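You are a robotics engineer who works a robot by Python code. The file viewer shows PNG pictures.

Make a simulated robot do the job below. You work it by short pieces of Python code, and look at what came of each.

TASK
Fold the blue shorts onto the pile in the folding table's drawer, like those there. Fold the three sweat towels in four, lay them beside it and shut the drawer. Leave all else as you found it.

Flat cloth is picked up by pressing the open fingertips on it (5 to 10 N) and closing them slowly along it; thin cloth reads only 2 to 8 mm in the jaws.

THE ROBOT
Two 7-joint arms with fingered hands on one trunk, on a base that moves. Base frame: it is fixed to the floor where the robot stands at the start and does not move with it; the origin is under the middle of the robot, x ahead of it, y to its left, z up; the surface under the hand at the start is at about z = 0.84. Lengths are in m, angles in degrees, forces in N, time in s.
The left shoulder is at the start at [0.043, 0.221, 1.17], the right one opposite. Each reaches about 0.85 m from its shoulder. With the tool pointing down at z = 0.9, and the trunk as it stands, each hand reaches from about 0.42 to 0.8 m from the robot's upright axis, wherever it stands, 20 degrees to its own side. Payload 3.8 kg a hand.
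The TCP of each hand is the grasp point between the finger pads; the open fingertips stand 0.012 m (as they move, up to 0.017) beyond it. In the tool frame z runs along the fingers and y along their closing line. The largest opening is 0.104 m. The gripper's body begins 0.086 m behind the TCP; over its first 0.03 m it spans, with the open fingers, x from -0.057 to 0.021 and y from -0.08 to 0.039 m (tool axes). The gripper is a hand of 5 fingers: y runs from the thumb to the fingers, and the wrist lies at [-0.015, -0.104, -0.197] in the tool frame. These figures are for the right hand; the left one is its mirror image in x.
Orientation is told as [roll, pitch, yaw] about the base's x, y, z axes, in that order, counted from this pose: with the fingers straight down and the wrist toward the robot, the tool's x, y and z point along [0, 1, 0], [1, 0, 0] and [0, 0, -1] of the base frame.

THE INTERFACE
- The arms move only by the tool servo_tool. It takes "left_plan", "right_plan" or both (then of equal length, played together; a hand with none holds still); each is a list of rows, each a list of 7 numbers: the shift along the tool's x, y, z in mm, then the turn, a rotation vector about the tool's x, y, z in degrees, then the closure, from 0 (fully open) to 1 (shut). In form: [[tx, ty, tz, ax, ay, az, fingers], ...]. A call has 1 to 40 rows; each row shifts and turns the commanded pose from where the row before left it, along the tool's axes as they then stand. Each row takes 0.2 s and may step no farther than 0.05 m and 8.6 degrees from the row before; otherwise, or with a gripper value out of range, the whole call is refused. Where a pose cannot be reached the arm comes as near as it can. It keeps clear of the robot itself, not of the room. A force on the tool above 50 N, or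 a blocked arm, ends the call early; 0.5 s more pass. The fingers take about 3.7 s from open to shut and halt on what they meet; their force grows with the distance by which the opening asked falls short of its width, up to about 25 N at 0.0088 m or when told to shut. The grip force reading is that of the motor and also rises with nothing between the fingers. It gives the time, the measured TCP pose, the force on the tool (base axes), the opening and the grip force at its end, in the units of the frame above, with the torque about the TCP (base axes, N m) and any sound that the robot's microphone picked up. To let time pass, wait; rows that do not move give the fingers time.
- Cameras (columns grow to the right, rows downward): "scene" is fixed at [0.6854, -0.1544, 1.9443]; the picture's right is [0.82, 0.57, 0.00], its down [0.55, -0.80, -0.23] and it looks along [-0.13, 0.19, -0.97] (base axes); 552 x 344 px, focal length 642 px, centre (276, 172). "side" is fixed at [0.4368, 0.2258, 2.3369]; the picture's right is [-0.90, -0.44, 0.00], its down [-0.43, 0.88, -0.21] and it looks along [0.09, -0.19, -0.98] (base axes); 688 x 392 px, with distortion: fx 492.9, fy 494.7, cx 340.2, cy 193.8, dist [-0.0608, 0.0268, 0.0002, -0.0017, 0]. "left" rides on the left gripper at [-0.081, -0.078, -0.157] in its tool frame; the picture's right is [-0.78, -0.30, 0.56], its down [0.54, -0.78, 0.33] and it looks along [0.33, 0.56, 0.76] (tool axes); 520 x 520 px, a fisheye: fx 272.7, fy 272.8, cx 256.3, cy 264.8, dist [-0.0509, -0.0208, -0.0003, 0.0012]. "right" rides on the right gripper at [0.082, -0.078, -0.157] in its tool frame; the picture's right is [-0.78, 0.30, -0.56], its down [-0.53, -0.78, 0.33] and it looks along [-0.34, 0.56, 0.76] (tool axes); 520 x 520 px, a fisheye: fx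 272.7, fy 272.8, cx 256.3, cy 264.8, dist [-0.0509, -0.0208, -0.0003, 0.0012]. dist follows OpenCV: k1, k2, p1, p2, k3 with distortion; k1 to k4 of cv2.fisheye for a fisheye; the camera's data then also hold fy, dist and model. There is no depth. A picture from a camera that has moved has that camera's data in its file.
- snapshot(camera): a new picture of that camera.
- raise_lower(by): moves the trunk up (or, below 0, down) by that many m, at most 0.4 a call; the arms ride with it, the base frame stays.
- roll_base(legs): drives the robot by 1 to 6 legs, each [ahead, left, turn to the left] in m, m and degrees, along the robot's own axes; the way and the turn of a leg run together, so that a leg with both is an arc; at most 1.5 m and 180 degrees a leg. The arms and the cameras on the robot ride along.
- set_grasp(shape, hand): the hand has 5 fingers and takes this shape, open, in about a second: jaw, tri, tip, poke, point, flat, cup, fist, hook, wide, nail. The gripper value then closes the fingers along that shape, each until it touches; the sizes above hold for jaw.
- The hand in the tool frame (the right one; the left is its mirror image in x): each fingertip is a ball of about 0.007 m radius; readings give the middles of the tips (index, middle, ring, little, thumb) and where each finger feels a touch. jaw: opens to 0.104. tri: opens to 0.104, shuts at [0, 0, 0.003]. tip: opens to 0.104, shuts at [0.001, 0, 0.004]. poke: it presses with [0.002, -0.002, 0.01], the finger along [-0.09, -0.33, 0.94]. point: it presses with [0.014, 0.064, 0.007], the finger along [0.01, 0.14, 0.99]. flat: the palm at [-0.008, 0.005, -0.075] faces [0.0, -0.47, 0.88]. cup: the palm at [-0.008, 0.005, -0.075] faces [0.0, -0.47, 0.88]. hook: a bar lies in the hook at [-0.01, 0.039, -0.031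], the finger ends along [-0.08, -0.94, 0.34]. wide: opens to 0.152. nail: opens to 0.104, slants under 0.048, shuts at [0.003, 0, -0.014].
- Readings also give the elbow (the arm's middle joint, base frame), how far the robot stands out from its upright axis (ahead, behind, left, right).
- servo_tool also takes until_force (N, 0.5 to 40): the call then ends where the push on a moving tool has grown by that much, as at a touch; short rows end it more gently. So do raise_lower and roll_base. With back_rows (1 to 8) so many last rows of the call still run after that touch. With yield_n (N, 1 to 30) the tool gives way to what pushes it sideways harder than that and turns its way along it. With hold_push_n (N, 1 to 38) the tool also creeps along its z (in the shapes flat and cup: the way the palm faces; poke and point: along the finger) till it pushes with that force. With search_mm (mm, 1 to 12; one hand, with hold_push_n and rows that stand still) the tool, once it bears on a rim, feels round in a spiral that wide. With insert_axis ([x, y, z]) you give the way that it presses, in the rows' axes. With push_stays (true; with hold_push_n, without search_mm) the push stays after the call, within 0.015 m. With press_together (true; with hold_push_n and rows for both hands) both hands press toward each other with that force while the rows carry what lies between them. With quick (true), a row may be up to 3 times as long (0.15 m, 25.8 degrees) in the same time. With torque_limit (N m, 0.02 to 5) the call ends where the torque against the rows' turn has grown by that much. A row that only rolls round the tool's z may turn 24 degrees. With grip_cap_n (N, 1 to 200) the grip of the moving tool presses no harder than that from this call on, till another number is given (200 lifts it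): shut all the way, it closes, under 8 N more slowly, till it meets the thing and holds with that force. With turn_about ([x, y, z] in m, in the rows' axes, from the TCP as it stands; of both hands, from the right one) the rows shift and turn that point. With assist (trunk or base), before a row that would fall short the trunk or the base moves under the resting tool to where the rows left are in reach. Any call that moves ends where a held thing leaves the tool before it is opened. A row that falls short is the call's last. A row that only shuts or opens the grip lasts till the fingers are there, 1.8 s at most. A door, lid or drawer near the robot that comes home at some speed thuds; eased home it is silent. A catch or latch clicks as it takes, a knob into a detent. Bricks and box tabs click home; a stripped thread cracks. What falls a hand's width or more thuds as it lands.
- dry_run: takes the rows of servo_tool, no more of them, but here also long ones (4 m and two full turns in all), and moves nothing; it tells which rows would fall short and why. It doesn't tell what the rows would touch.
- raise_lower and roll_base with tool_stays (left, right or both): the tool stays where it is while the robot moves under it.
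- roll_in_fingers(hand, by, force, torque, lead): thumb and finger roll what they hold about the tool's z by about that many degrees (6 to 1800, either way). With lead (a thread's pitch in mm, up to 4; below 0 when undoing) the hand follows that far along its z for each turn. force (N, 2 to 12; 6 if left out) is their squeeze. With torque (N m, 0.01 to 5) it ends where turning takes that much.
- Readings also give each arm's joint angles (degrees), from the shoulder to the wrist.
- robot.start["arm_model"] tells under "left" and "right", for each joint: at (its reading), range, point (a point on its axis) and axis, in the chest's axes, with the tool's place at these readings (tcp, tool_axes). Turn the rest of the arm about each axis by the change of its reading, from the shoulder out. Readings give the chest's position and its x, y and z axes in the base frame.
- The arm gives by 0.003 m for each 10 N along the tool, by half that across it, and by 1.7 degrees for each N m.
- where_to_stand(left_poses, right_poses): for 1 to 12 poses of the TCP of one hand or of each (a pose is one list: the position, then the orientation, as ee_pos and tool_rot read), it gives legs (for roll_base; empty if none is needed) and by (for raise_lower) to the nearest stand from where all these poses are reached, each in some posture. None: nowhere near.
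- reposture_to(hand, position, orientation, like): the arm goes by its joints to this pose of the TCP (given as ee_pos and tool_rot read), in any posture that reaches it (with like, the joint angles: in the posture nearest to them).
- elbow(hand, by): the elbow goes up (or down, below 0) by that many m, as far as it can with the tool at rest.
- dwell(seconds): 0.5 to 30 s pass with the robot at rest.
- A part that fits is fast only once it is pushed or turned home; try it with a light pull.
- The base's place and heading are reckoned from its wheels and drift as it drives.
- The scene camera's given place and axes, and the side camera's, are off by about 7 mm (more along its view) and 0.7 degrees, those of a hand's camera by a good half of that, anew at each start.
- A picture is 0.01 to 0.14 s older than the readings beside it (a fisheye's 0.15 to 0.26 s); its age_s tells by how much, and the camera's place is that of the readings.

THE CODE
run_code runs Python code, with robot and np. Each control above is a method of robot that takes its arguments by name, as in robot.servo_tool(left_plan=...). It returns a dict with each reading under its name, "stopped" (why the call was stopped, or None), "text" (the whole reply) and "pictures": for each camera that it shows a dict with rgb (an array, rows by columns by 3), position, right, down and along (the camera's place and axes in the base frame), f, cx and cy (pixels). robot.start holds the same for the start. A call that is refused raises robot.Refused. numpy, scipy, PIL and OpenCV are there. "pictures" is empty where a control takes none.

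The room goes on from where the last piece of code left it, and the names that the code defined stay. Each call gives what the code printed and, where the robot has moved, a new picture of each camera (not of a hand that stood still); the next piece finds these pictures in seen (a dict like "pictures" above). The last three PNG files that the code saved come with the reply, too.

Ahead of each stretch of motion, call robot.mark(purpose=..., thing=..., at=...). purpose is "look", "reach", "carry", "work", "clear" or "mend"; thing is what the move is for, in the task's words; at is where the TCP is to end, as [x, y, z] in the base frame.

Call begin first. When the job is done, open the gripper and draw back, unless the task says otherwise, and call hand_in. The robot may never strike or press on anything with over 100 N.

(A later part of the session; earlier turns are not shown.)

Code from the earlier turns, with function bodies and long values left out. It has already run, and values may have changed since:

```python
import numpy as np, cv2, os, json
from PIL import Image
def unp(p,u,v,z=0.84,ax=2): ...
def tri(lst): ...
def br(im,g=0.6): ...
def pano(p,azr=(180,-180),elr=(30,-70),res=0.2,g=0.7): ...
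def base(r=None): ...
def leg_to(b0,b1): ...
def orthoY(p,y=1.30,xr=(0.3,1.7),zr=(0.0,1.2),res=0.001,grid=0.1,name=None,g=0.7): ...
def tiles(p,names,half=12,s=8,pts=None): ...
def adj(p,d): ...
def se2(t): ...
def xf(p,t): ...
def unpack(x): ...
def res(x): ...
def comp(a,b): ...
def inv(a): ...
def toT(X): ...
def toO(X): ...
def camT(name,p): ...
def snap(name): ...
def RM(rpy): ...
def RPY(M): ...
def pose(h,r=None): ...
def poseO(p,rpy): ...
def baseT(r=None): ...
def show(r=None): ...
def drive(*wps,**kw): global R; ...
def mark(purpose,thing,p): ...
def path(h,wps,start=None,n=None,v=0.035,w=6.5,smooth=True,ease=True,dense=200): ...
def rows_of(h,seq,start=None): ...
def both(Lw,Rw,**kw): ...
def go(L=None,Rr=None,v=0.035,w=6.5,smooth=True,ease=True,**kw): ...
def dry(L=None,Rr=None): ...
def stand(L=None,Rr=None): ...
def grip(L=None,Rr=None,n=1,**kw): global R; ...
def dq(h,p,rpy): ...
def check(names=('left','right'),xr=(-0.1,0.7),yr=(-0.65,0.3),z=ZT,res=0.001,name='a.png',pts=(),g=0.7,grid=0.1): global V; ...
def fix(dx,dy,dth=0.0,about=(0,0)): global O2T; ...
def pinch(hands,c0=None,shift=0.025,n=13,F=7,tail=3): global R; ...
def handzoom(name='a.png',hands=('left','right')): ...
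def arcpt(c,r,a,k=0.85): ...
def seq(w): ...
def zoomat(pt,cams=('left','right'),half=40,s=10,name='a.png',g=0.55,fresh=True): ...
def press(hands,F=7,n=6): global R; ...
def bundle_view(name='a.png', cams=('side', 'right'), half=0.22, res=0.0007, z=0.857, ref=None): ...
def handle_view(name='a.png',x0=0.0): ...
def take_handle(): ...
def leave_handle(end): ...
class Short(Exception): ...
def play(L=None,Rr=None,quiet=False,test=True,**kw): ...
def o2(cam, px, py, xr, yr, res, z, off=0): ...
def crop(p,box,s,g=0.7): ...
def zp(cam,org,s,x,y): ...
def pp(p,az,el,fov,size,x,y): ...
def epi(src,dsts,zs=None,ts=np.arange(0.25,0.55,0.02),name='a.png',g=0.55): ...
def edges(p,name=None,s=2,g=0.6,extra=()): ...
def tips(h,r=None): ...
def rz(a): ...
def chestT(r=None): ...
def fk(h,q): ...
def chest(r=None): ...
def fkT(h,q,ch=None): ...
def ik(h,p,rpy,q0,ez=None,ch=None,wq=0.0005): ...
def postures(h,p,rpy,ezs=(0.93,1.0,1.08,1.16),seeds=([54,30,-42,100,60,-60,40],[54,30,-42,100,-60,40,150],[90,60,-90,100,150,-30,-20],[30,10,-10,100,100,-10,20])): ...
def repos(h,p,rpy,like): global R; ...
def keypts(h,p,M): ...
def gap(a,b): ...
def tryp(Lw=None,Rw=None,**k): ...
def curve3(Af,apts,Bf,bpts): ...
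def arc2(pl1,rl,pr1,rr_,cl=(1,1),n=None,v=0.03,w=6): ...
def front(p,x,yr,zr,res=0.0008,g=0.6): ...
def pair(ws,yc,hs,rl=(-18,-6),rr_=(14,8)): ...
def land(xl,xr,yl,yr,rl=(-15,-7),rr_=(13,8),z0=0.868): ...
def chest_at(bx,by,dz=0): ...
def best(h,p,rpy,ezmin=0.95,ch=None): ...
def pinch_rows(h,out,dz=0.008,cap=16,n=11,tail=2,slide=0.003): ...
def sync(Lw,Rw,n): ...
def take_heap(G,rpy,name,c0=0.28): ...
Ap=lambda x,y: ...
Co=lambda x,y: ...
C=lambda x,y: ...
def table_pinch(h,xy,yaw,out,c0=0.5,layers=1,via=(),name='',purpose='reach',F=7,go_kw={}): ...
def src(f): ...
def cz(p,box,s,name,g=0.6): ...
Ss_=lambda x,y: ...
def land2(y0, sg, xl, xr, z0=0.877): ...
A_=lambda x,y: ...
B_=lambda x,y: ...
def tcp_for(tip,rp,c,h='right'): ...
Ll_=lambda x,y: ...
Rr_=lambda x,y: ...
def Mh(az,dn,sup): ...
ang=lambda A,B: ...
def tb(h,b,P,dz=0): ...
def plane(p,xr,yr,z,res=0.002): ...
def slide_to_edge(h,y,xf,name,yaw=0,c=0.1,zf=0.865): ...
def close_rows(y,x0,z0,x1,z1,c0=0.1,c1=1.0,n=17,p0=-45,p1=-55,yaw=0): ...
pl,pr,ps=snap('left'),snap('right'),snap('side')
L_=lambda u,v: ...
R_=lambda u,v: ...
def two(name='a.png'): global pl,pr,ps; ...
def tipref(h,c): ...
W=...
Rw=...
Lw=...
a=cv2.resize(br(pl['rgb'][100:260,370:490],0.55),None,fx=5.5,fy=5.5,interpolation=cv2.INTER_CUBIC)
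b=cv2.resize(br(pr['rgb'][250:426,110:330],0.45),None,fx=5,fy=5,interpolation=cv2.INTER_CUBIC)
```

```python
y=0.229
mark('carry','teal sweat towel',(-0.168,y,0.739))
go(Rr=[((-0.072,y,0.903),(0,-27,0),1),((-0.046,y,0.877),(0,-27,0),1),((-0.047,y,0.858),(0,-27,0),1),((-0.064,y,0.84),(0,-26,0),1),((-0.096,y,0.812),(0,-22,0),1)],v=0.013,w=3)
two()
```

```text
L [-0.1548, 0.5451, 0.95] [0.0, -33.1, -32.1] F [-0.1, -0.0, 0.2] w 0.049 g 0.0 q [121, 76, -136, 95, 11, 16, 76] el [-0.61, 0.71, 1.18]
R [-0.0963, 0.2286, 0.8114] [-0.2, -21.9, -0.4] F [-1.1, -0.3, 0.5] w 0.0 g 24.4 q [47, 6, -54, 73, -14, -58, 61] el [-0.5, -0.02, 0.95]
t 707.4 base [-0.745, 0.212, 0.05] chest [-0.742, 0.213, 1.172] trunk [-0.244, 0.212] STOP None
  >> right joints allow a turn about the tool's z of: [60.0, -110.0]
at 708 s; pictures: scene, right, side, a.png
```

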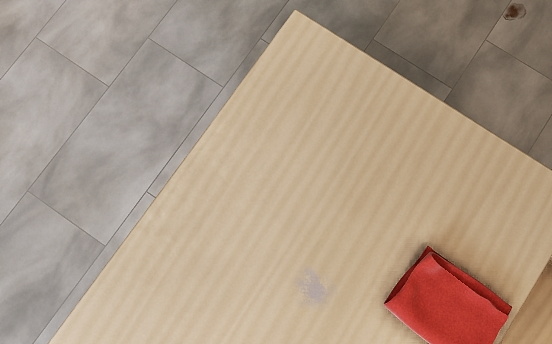

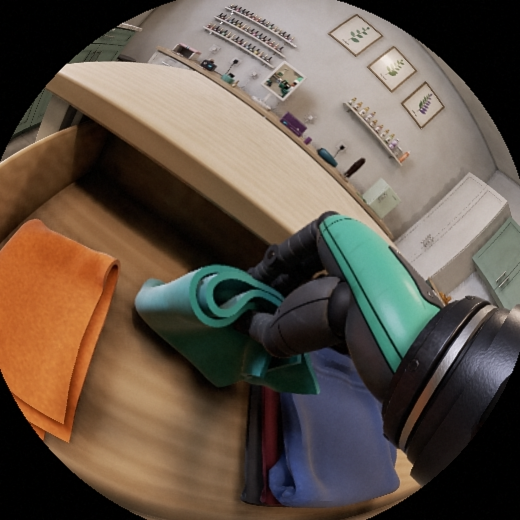

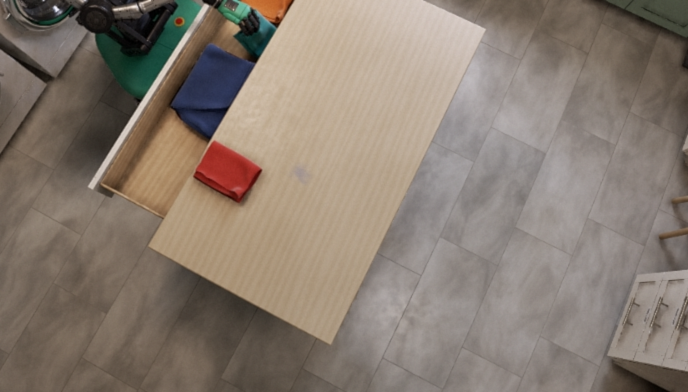

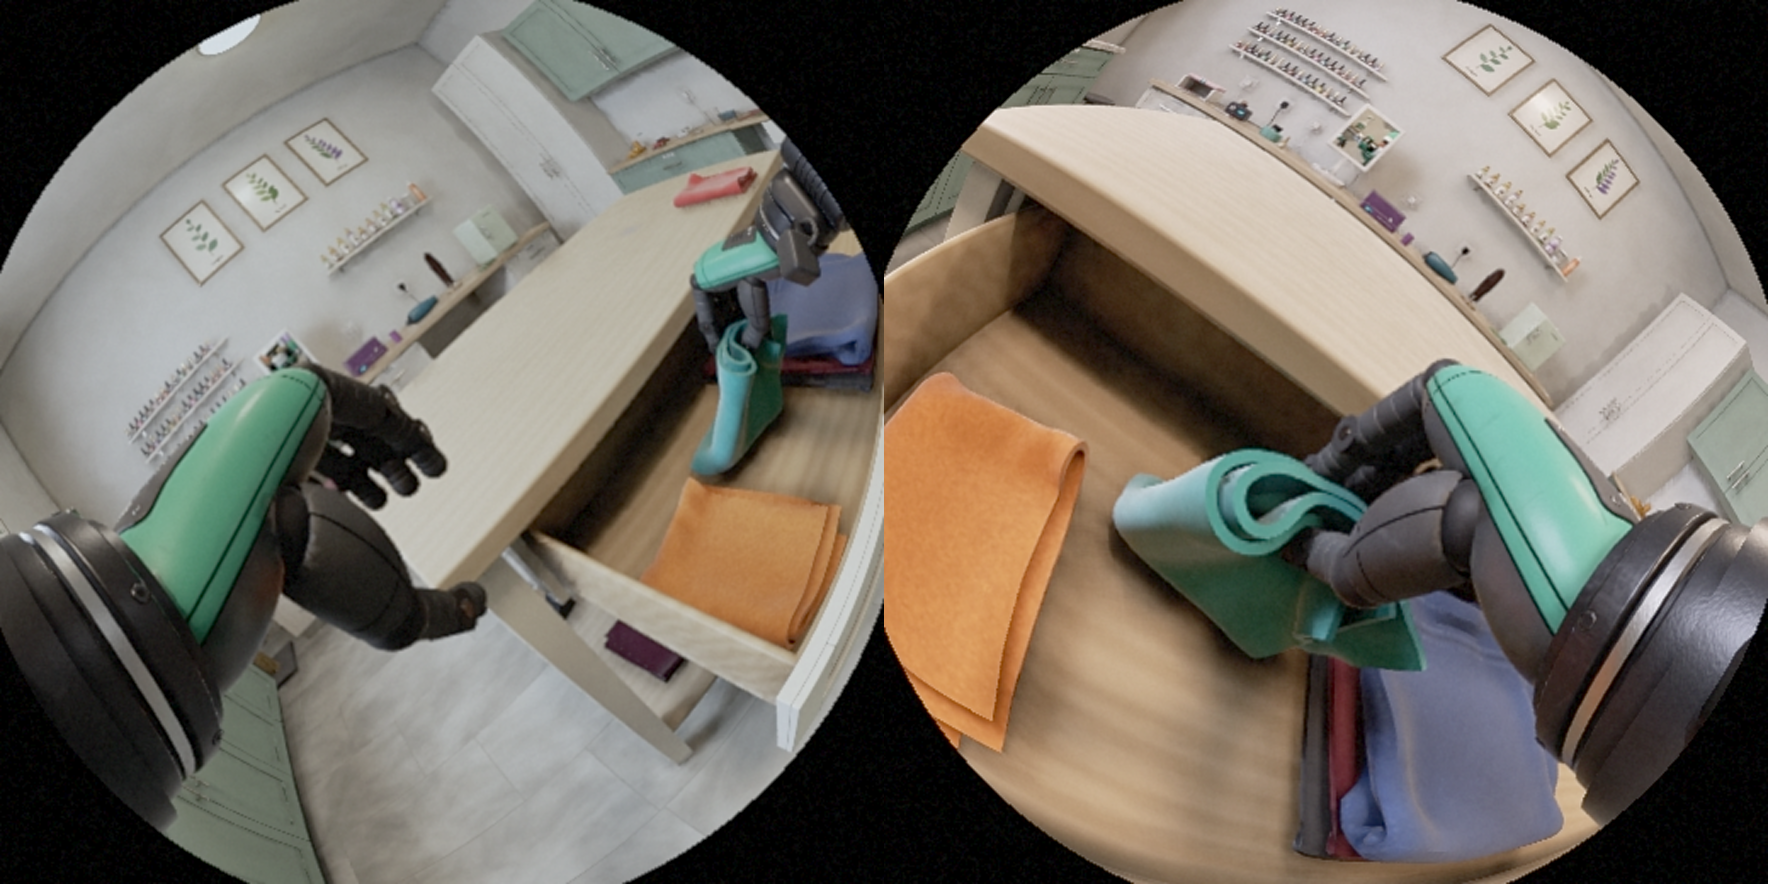

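```python
for n,a,b in [('free bottom',(783,405),(1257,657)),('spine bend',(712,478),(1117,525))]:
    X,e=tri([(pl,a[0]/1.7,a[1]/1.7),(pr,(b[0]-884)/1.7,b[1]/1.7)]); print(n,X.round(3),np.round(e,1))
a=cv2.resize(br(pl['rgb'][170:296,390:490],0.55),None,fx=7,fy=7,interpolation=cv2.INTER_CUBIC)
b=cv2.resize(br(pr['rgb'][250:426,110:330],0.45),None,fx=5,fy=5,interpolation=cv2.INTER_CUBIC)
Image.fromarray(np.hstack([a[:880],b])).save('a.png')
```

```text
free bottom [-0.111  0.194  0.715] [0.8 1.6]
spine bend [-0.053  0.295  0.693] [1.3 2.4]
at 708 s; pictures: a.png
```

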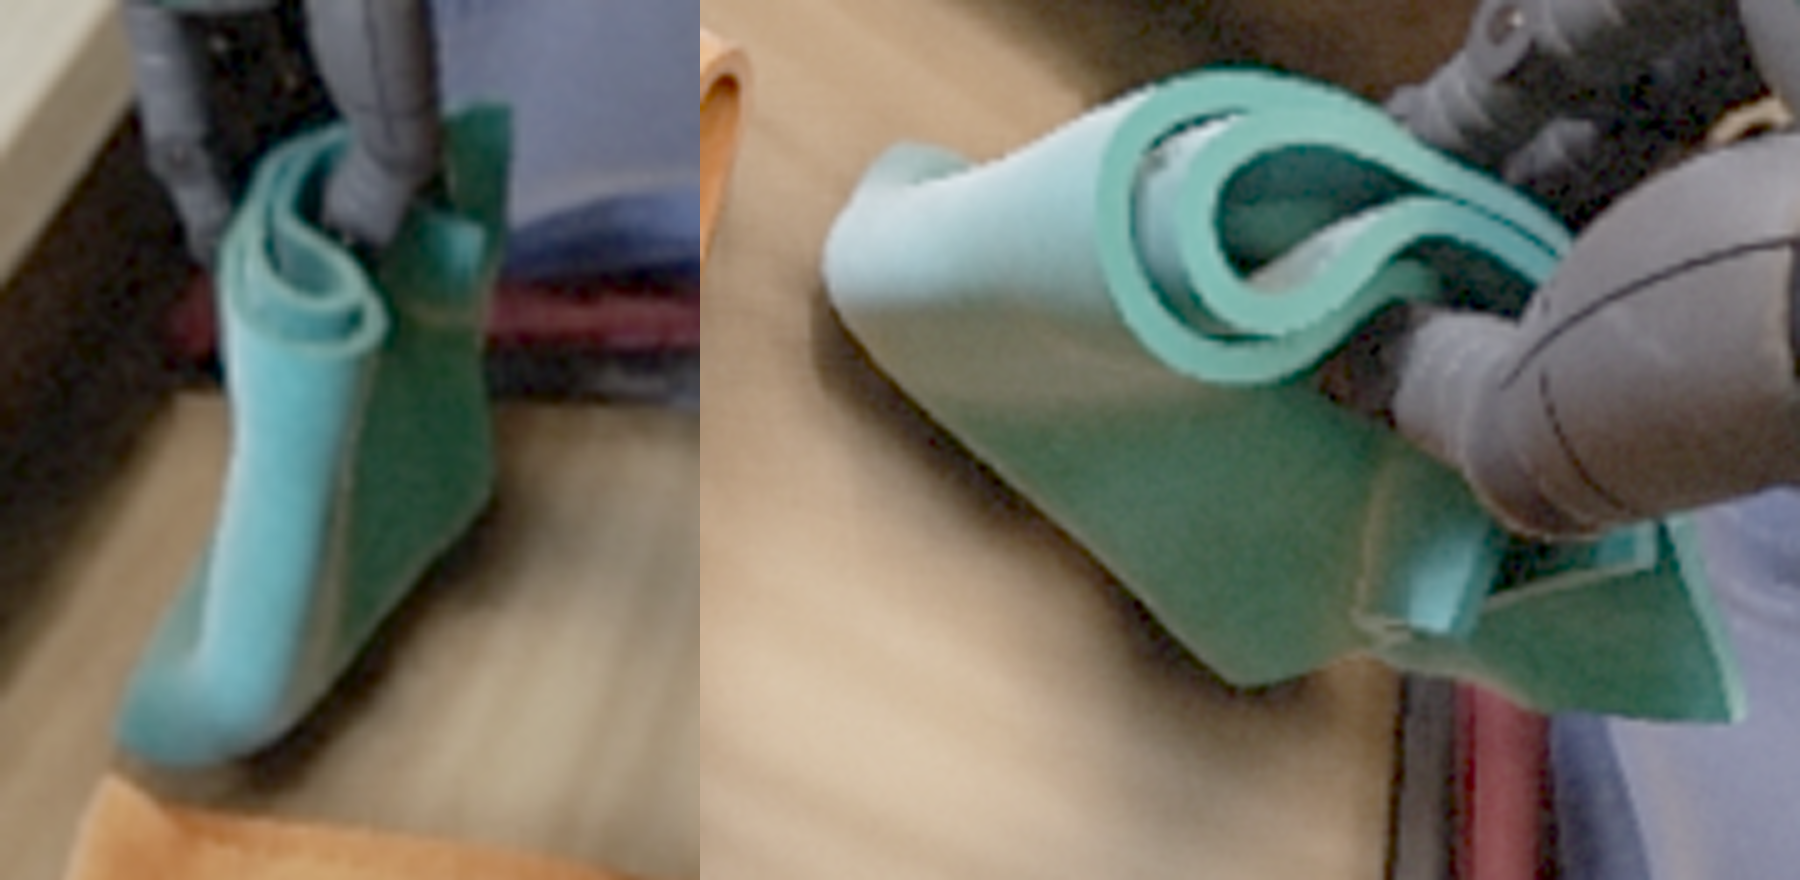

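```python
go(Rr=[((-0.125,y,0.797),(0,-17,0),1),((-0.152,y,0.77),(0,-11,0),1),((-0.172,y,0.742),(0,-6,0),1)],v=0.012,w=3,until_force=5)
two()
```

```text
L [-0.1548, 0.5451, 0.95] [0.0, -33.1, -32.1] F [0.0, -0.1, 0.3] w 0.049 g 0.0 q [121, 76, -136, 95, 11, 16, 76] el [-0.61, 0.71, 1.18]
R [-0.1724, 0.2288, 0.7427] [0.1, -5.8, 0.0] F [-0.0, 0.1, -0.1] w 0.0 g 25.1 q [41, 8, -54, 78, -3, -66, 55] el [-0.52, -0.02, 0.93]
t 712.2 base [-0.745, 0.212, 0.05] chest [-0.742, 0.213, 1.172] trunk [-0.244, 0.212] STOP None
  >> right joints allow a turn about the tool's z of: [60.0, -110.0]
at 712 s; pictures: scene, right, side, a.png
```

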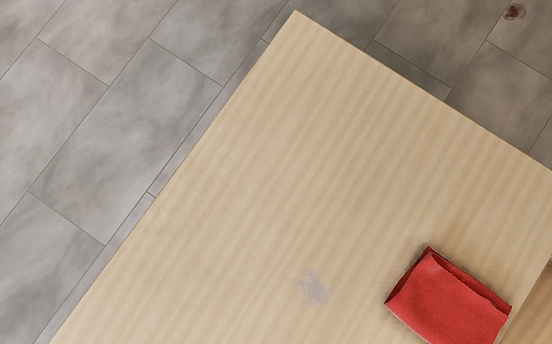

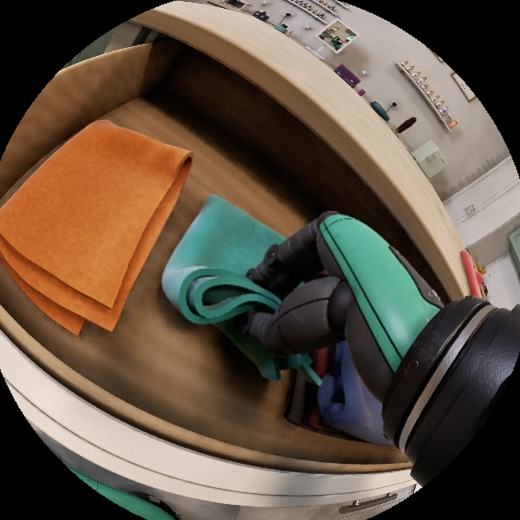

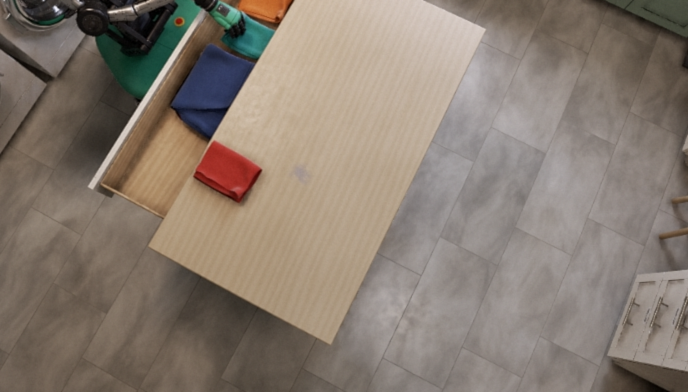

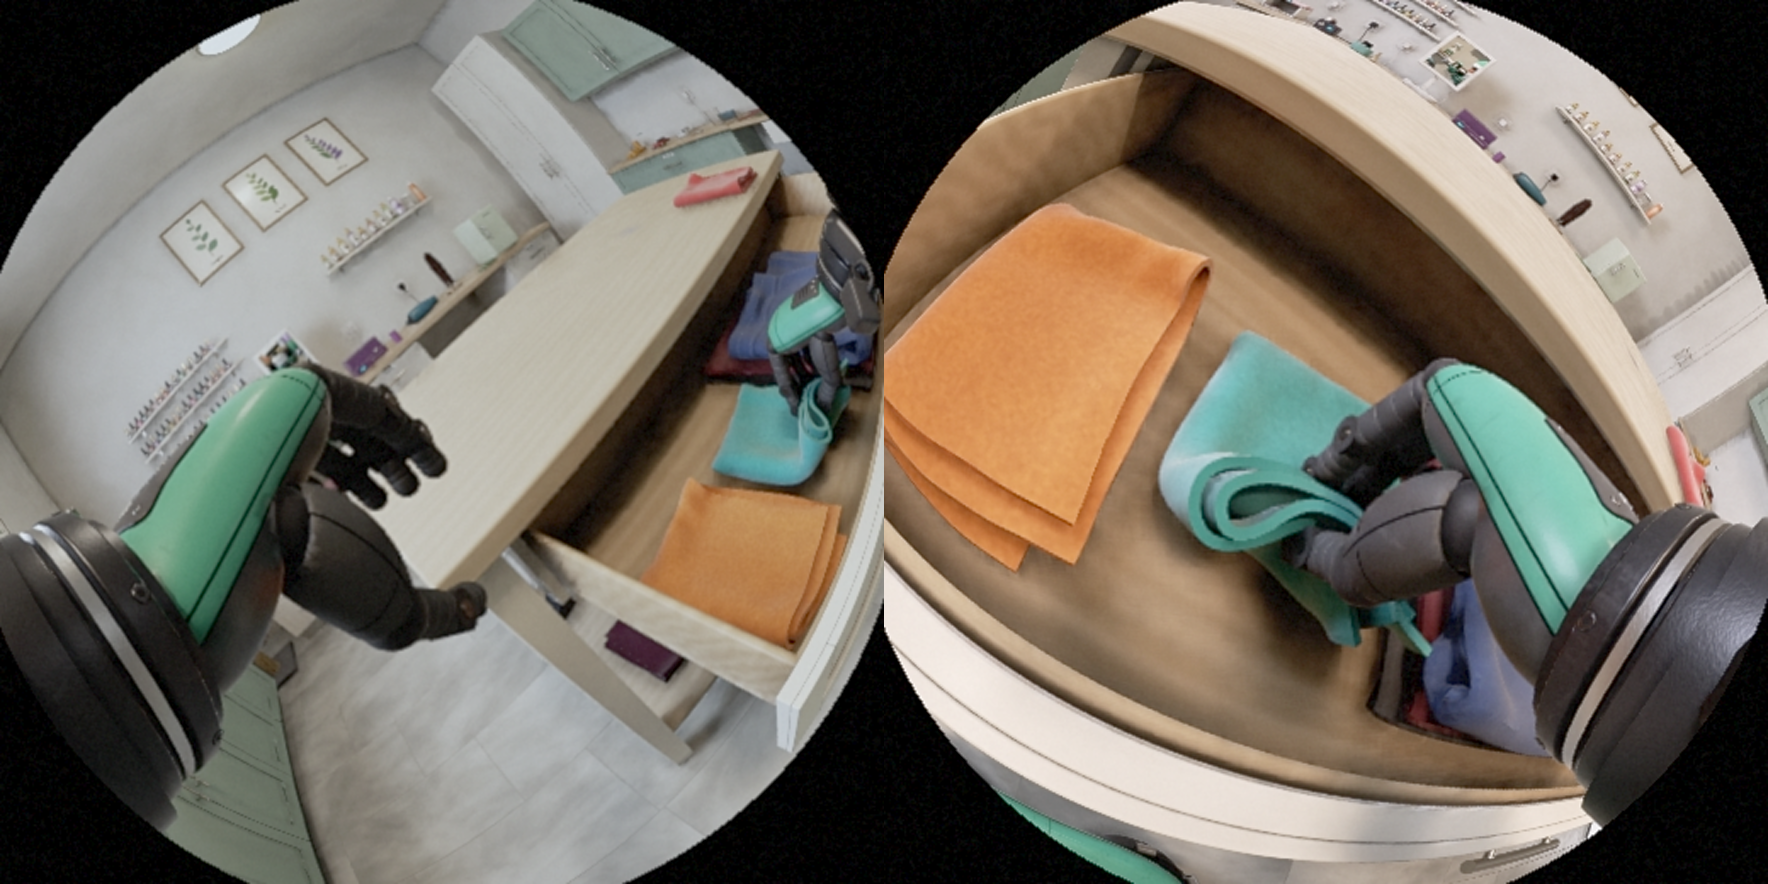

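```python
def release_rows(y,dz=0.0):
    return [((x,y,z+dz),(0,p,0),c) for x,z,p,c in [(-0.177,0.738,-5,1),(-0.181,0.736,-4,1),(-0.185,0.736,-3,0.93),(-0.187,0.737,-2,0.87),(-0.189,0.738,-1,0.81),(-0.191,0.739,0,0.75),(-0.193,0.741,1,0.69),(-0.195,0.743,2,0.63),(-0.197,0.746,2,0.57),(-0.197,0.749,2,0.52)]]
y=0.231
mark('clear','teal sweat towel',(-0.197,y,0.752))
play(None,seq(release_rows(y,0.003)),until_force=6)
two()
```

```text
L [-0.1547, 0.5451, 0.9499] [0.0, -33.1, -32.1] F [-0.1, -0.0, 0.2] w 0.049 g 0.0 q [121, 76, -136, 95, 11, 16, 76] el [-0.61, 0.71, 1.18]
R [-0.1966, 0.231, 0.7523] [0.3, 1.8, 0.1] F [-0.5, -0.0, -0.1] w 0.0479 g 0.1 q [41, 7, -51, 81, 4, -74, 51] el [-0.52, -0.02, 0.94]
t 714.9 base [-0.745, 0.212, 0.05] chest [-0.742, 0.213, 1.172] trunk [-0.244, 0.212] STOP None
  >> right joints allow a turn about the tool's z of: [60.0, -110.0]
at 715 s; pictures: scene, right, side, a.png
```

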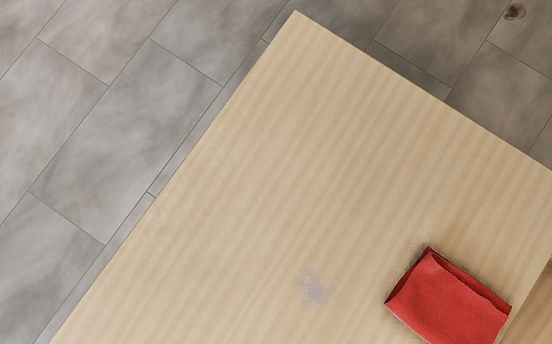

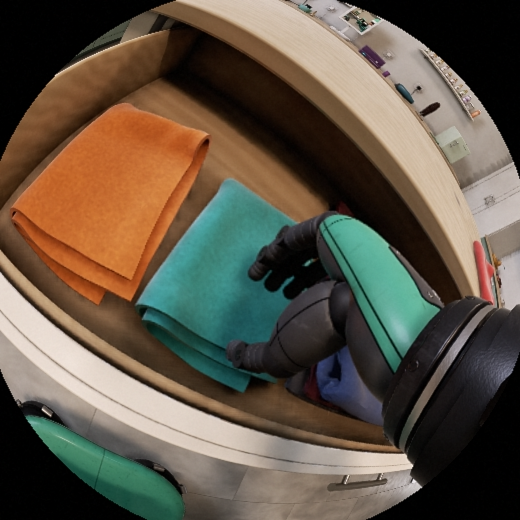

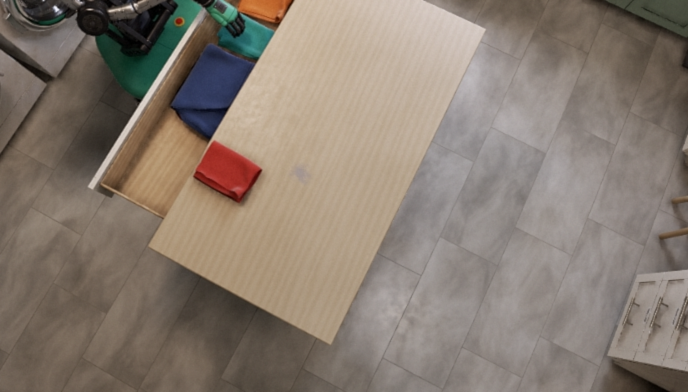

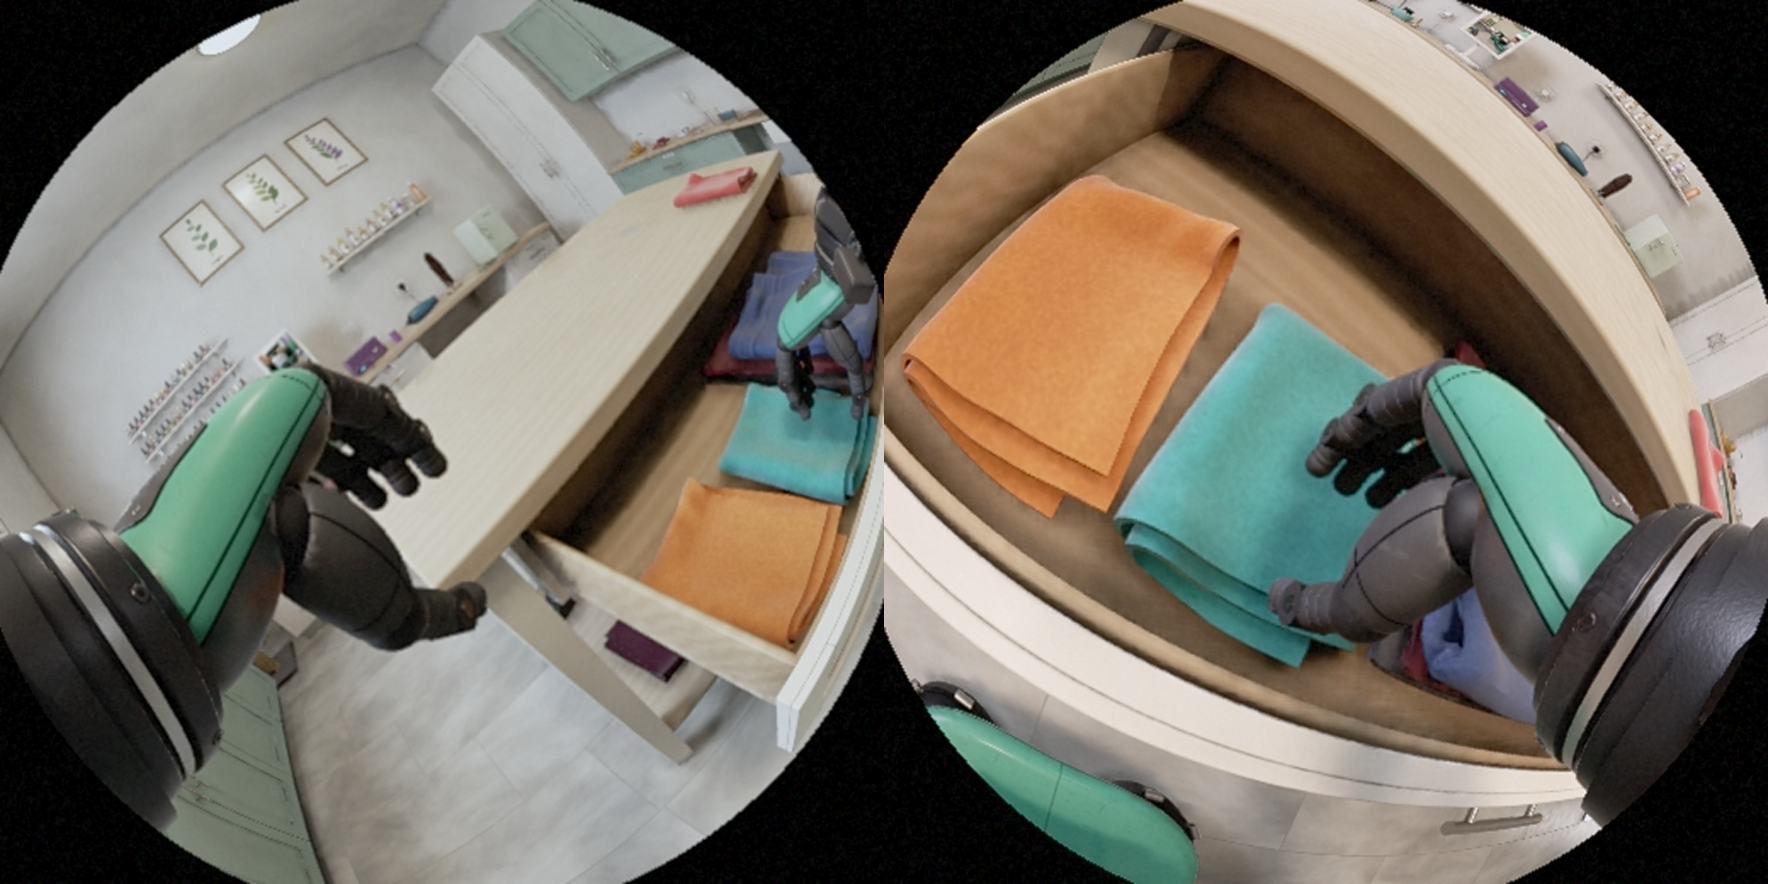

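```python
mark('clear','teal sweat towel',(-0.10,0.06,0.96))
Rw=[((-0.193,0.231,0.805),(0,0,0),0.5),((-0.17,0.215,0.88),(0,-14,0),0.4),((-0.13,0.14,0.945),(0,-28,0),0.25),((-0.10,0.06,0.96),(0,-36,0),0.1)]
Lw=[((-0.155,0.54,0.95),(0,-33,-31),0.52),((-0.15,0.51,0.95),(0,-33,-28),0.52),((-0.14,0.43,0.95),(0,-33,-20),0.52),((-0.13,0.34,0.95),(0,-33,-14),0.52)]
a,b=sync(Lw,Rw,14); print(gap(a,b)); play(a,b)
two()
check(('left','right','side'),xr=(-0.32,0.1),yr=(-0.2,0.5),z=0.715,res=0.0012,name='b.png',grid=0.05)
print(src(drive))
```

```text
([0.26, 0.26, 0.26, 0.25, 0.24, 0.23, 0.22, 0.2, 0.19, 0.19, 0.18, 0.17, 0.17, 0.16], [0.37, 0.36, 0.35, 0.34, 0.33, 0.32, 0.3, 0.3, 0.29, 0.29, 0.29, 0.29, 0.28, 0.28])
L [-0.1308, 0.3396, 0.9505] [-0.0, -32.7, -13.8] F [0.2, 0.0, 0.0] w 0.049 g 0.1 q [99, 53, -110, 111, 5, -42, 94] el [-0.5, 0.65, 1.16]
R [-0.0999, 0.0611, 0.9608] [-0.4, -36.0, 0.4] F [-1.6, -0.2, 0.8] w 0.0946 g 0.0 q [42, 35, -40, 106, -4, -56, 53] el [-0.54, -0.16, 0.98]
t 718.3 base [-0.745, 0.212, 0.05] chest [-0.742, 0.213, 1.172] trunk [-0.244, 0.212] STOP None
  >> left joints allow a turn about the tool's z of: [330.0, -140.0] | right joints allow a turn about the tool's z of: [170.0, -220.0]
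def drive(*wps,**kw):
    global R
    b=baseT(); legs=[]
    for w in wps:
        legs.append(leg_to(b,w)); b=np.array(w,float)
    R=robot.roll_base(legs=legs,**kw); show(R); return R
at 718 s; pictures: scene, right, left, side, a.png, b.png
```

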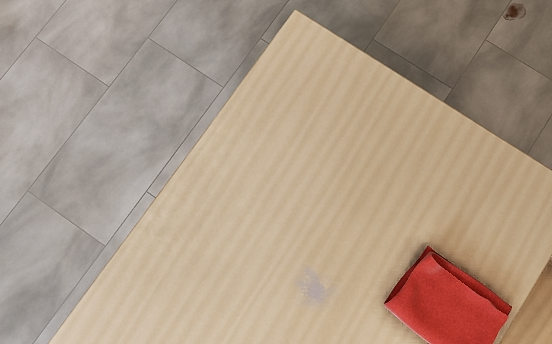

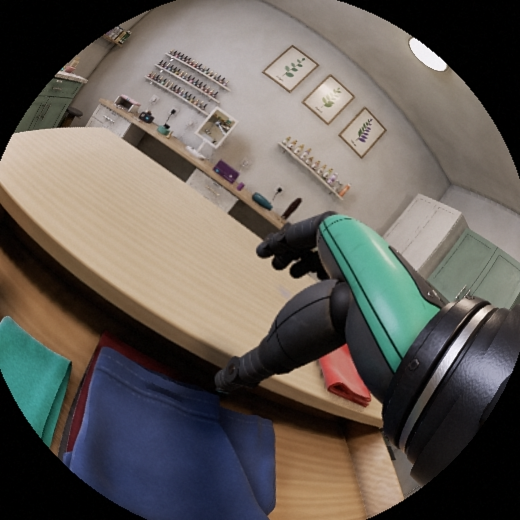

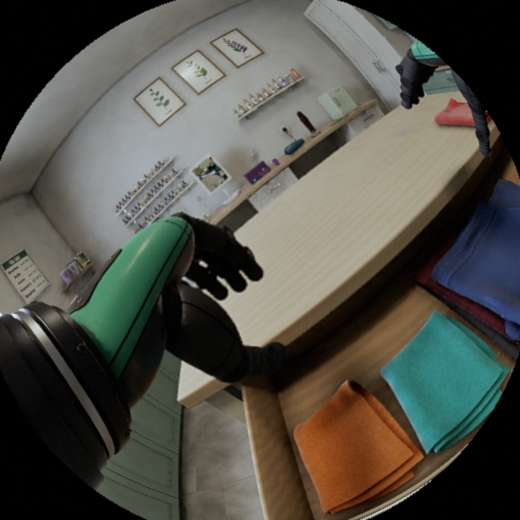

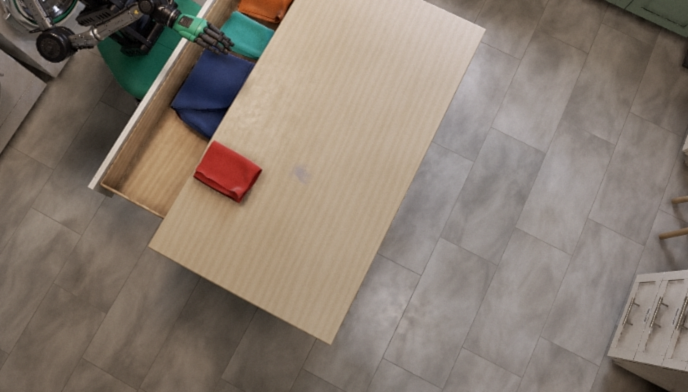

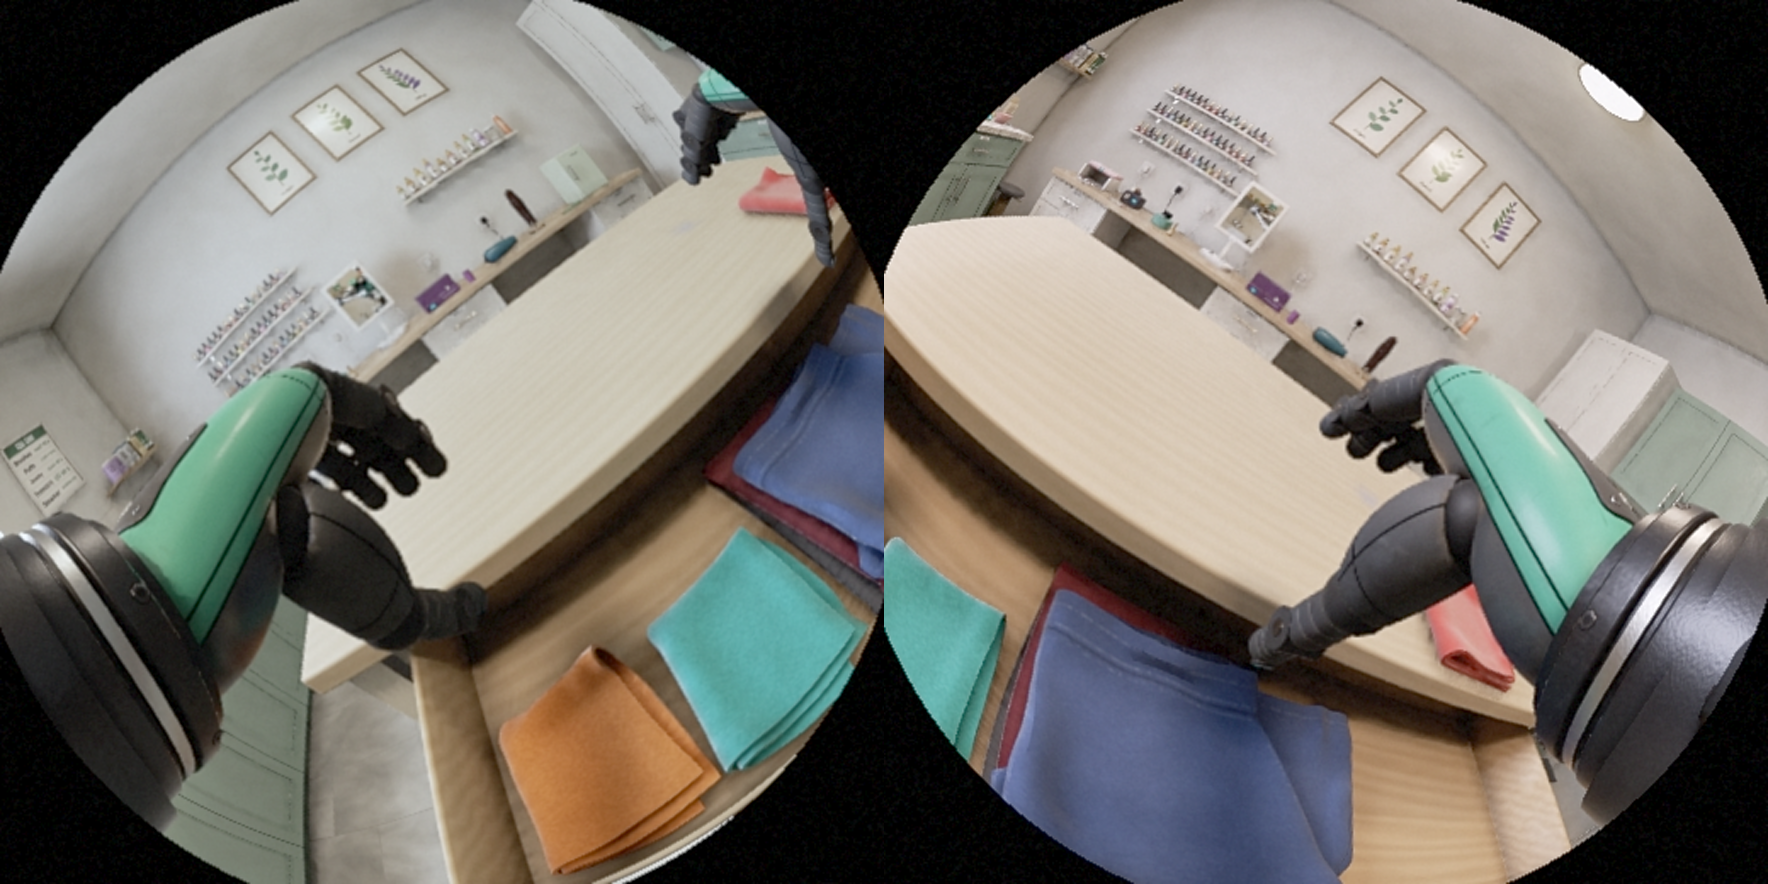

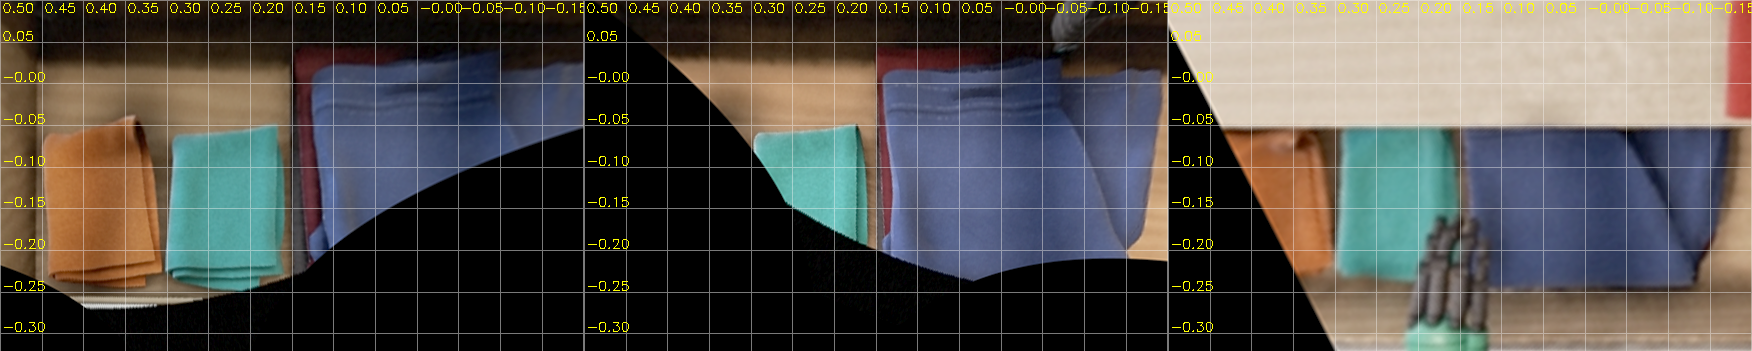

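```python
mark('reach','red sweat towel',(-0.10,-0.262,0.96))
drive((-0.742,-0.11,0))
two()
check(('left','right','side','scene'),xr=(-0.12,0.28),yr=(-0.6,-0.1),z=0.846,res=0.0007,name='b.png',grid=0.05)
Image.fromarray(np.hstack([edges(pl,s=1.7),edges(pr,s=1.7)])).save('c.png')
```

```text
L [-0.1271, 0.0098, 0.95] [-0.1, -32.7, -13.9] F [-0.3, -0.0, -0.2] w 0.049 g 0.1 q [98, 53, -110, 111, 5, -42, 94] el [-0.5, 0.32, 1.16]
R [-0.0964, -0.2689, 0.961] [-0.6, -36.0, 0.4] F [-1.7, -0.2, 0.7] w 0.0946 g 0.1 q [42, 35, -40, 106, -4, -56, 53] el [-0.54, -0.49, 0.98]
t 720.8 base [-0.742, -0.115, -0.05] chest [-0.739, -0.117, 1.172] trunk [-0.244, 0.212] STOP None
at 721 s; pictures: scene, right, left, side, a.png, b.png, c.png
```

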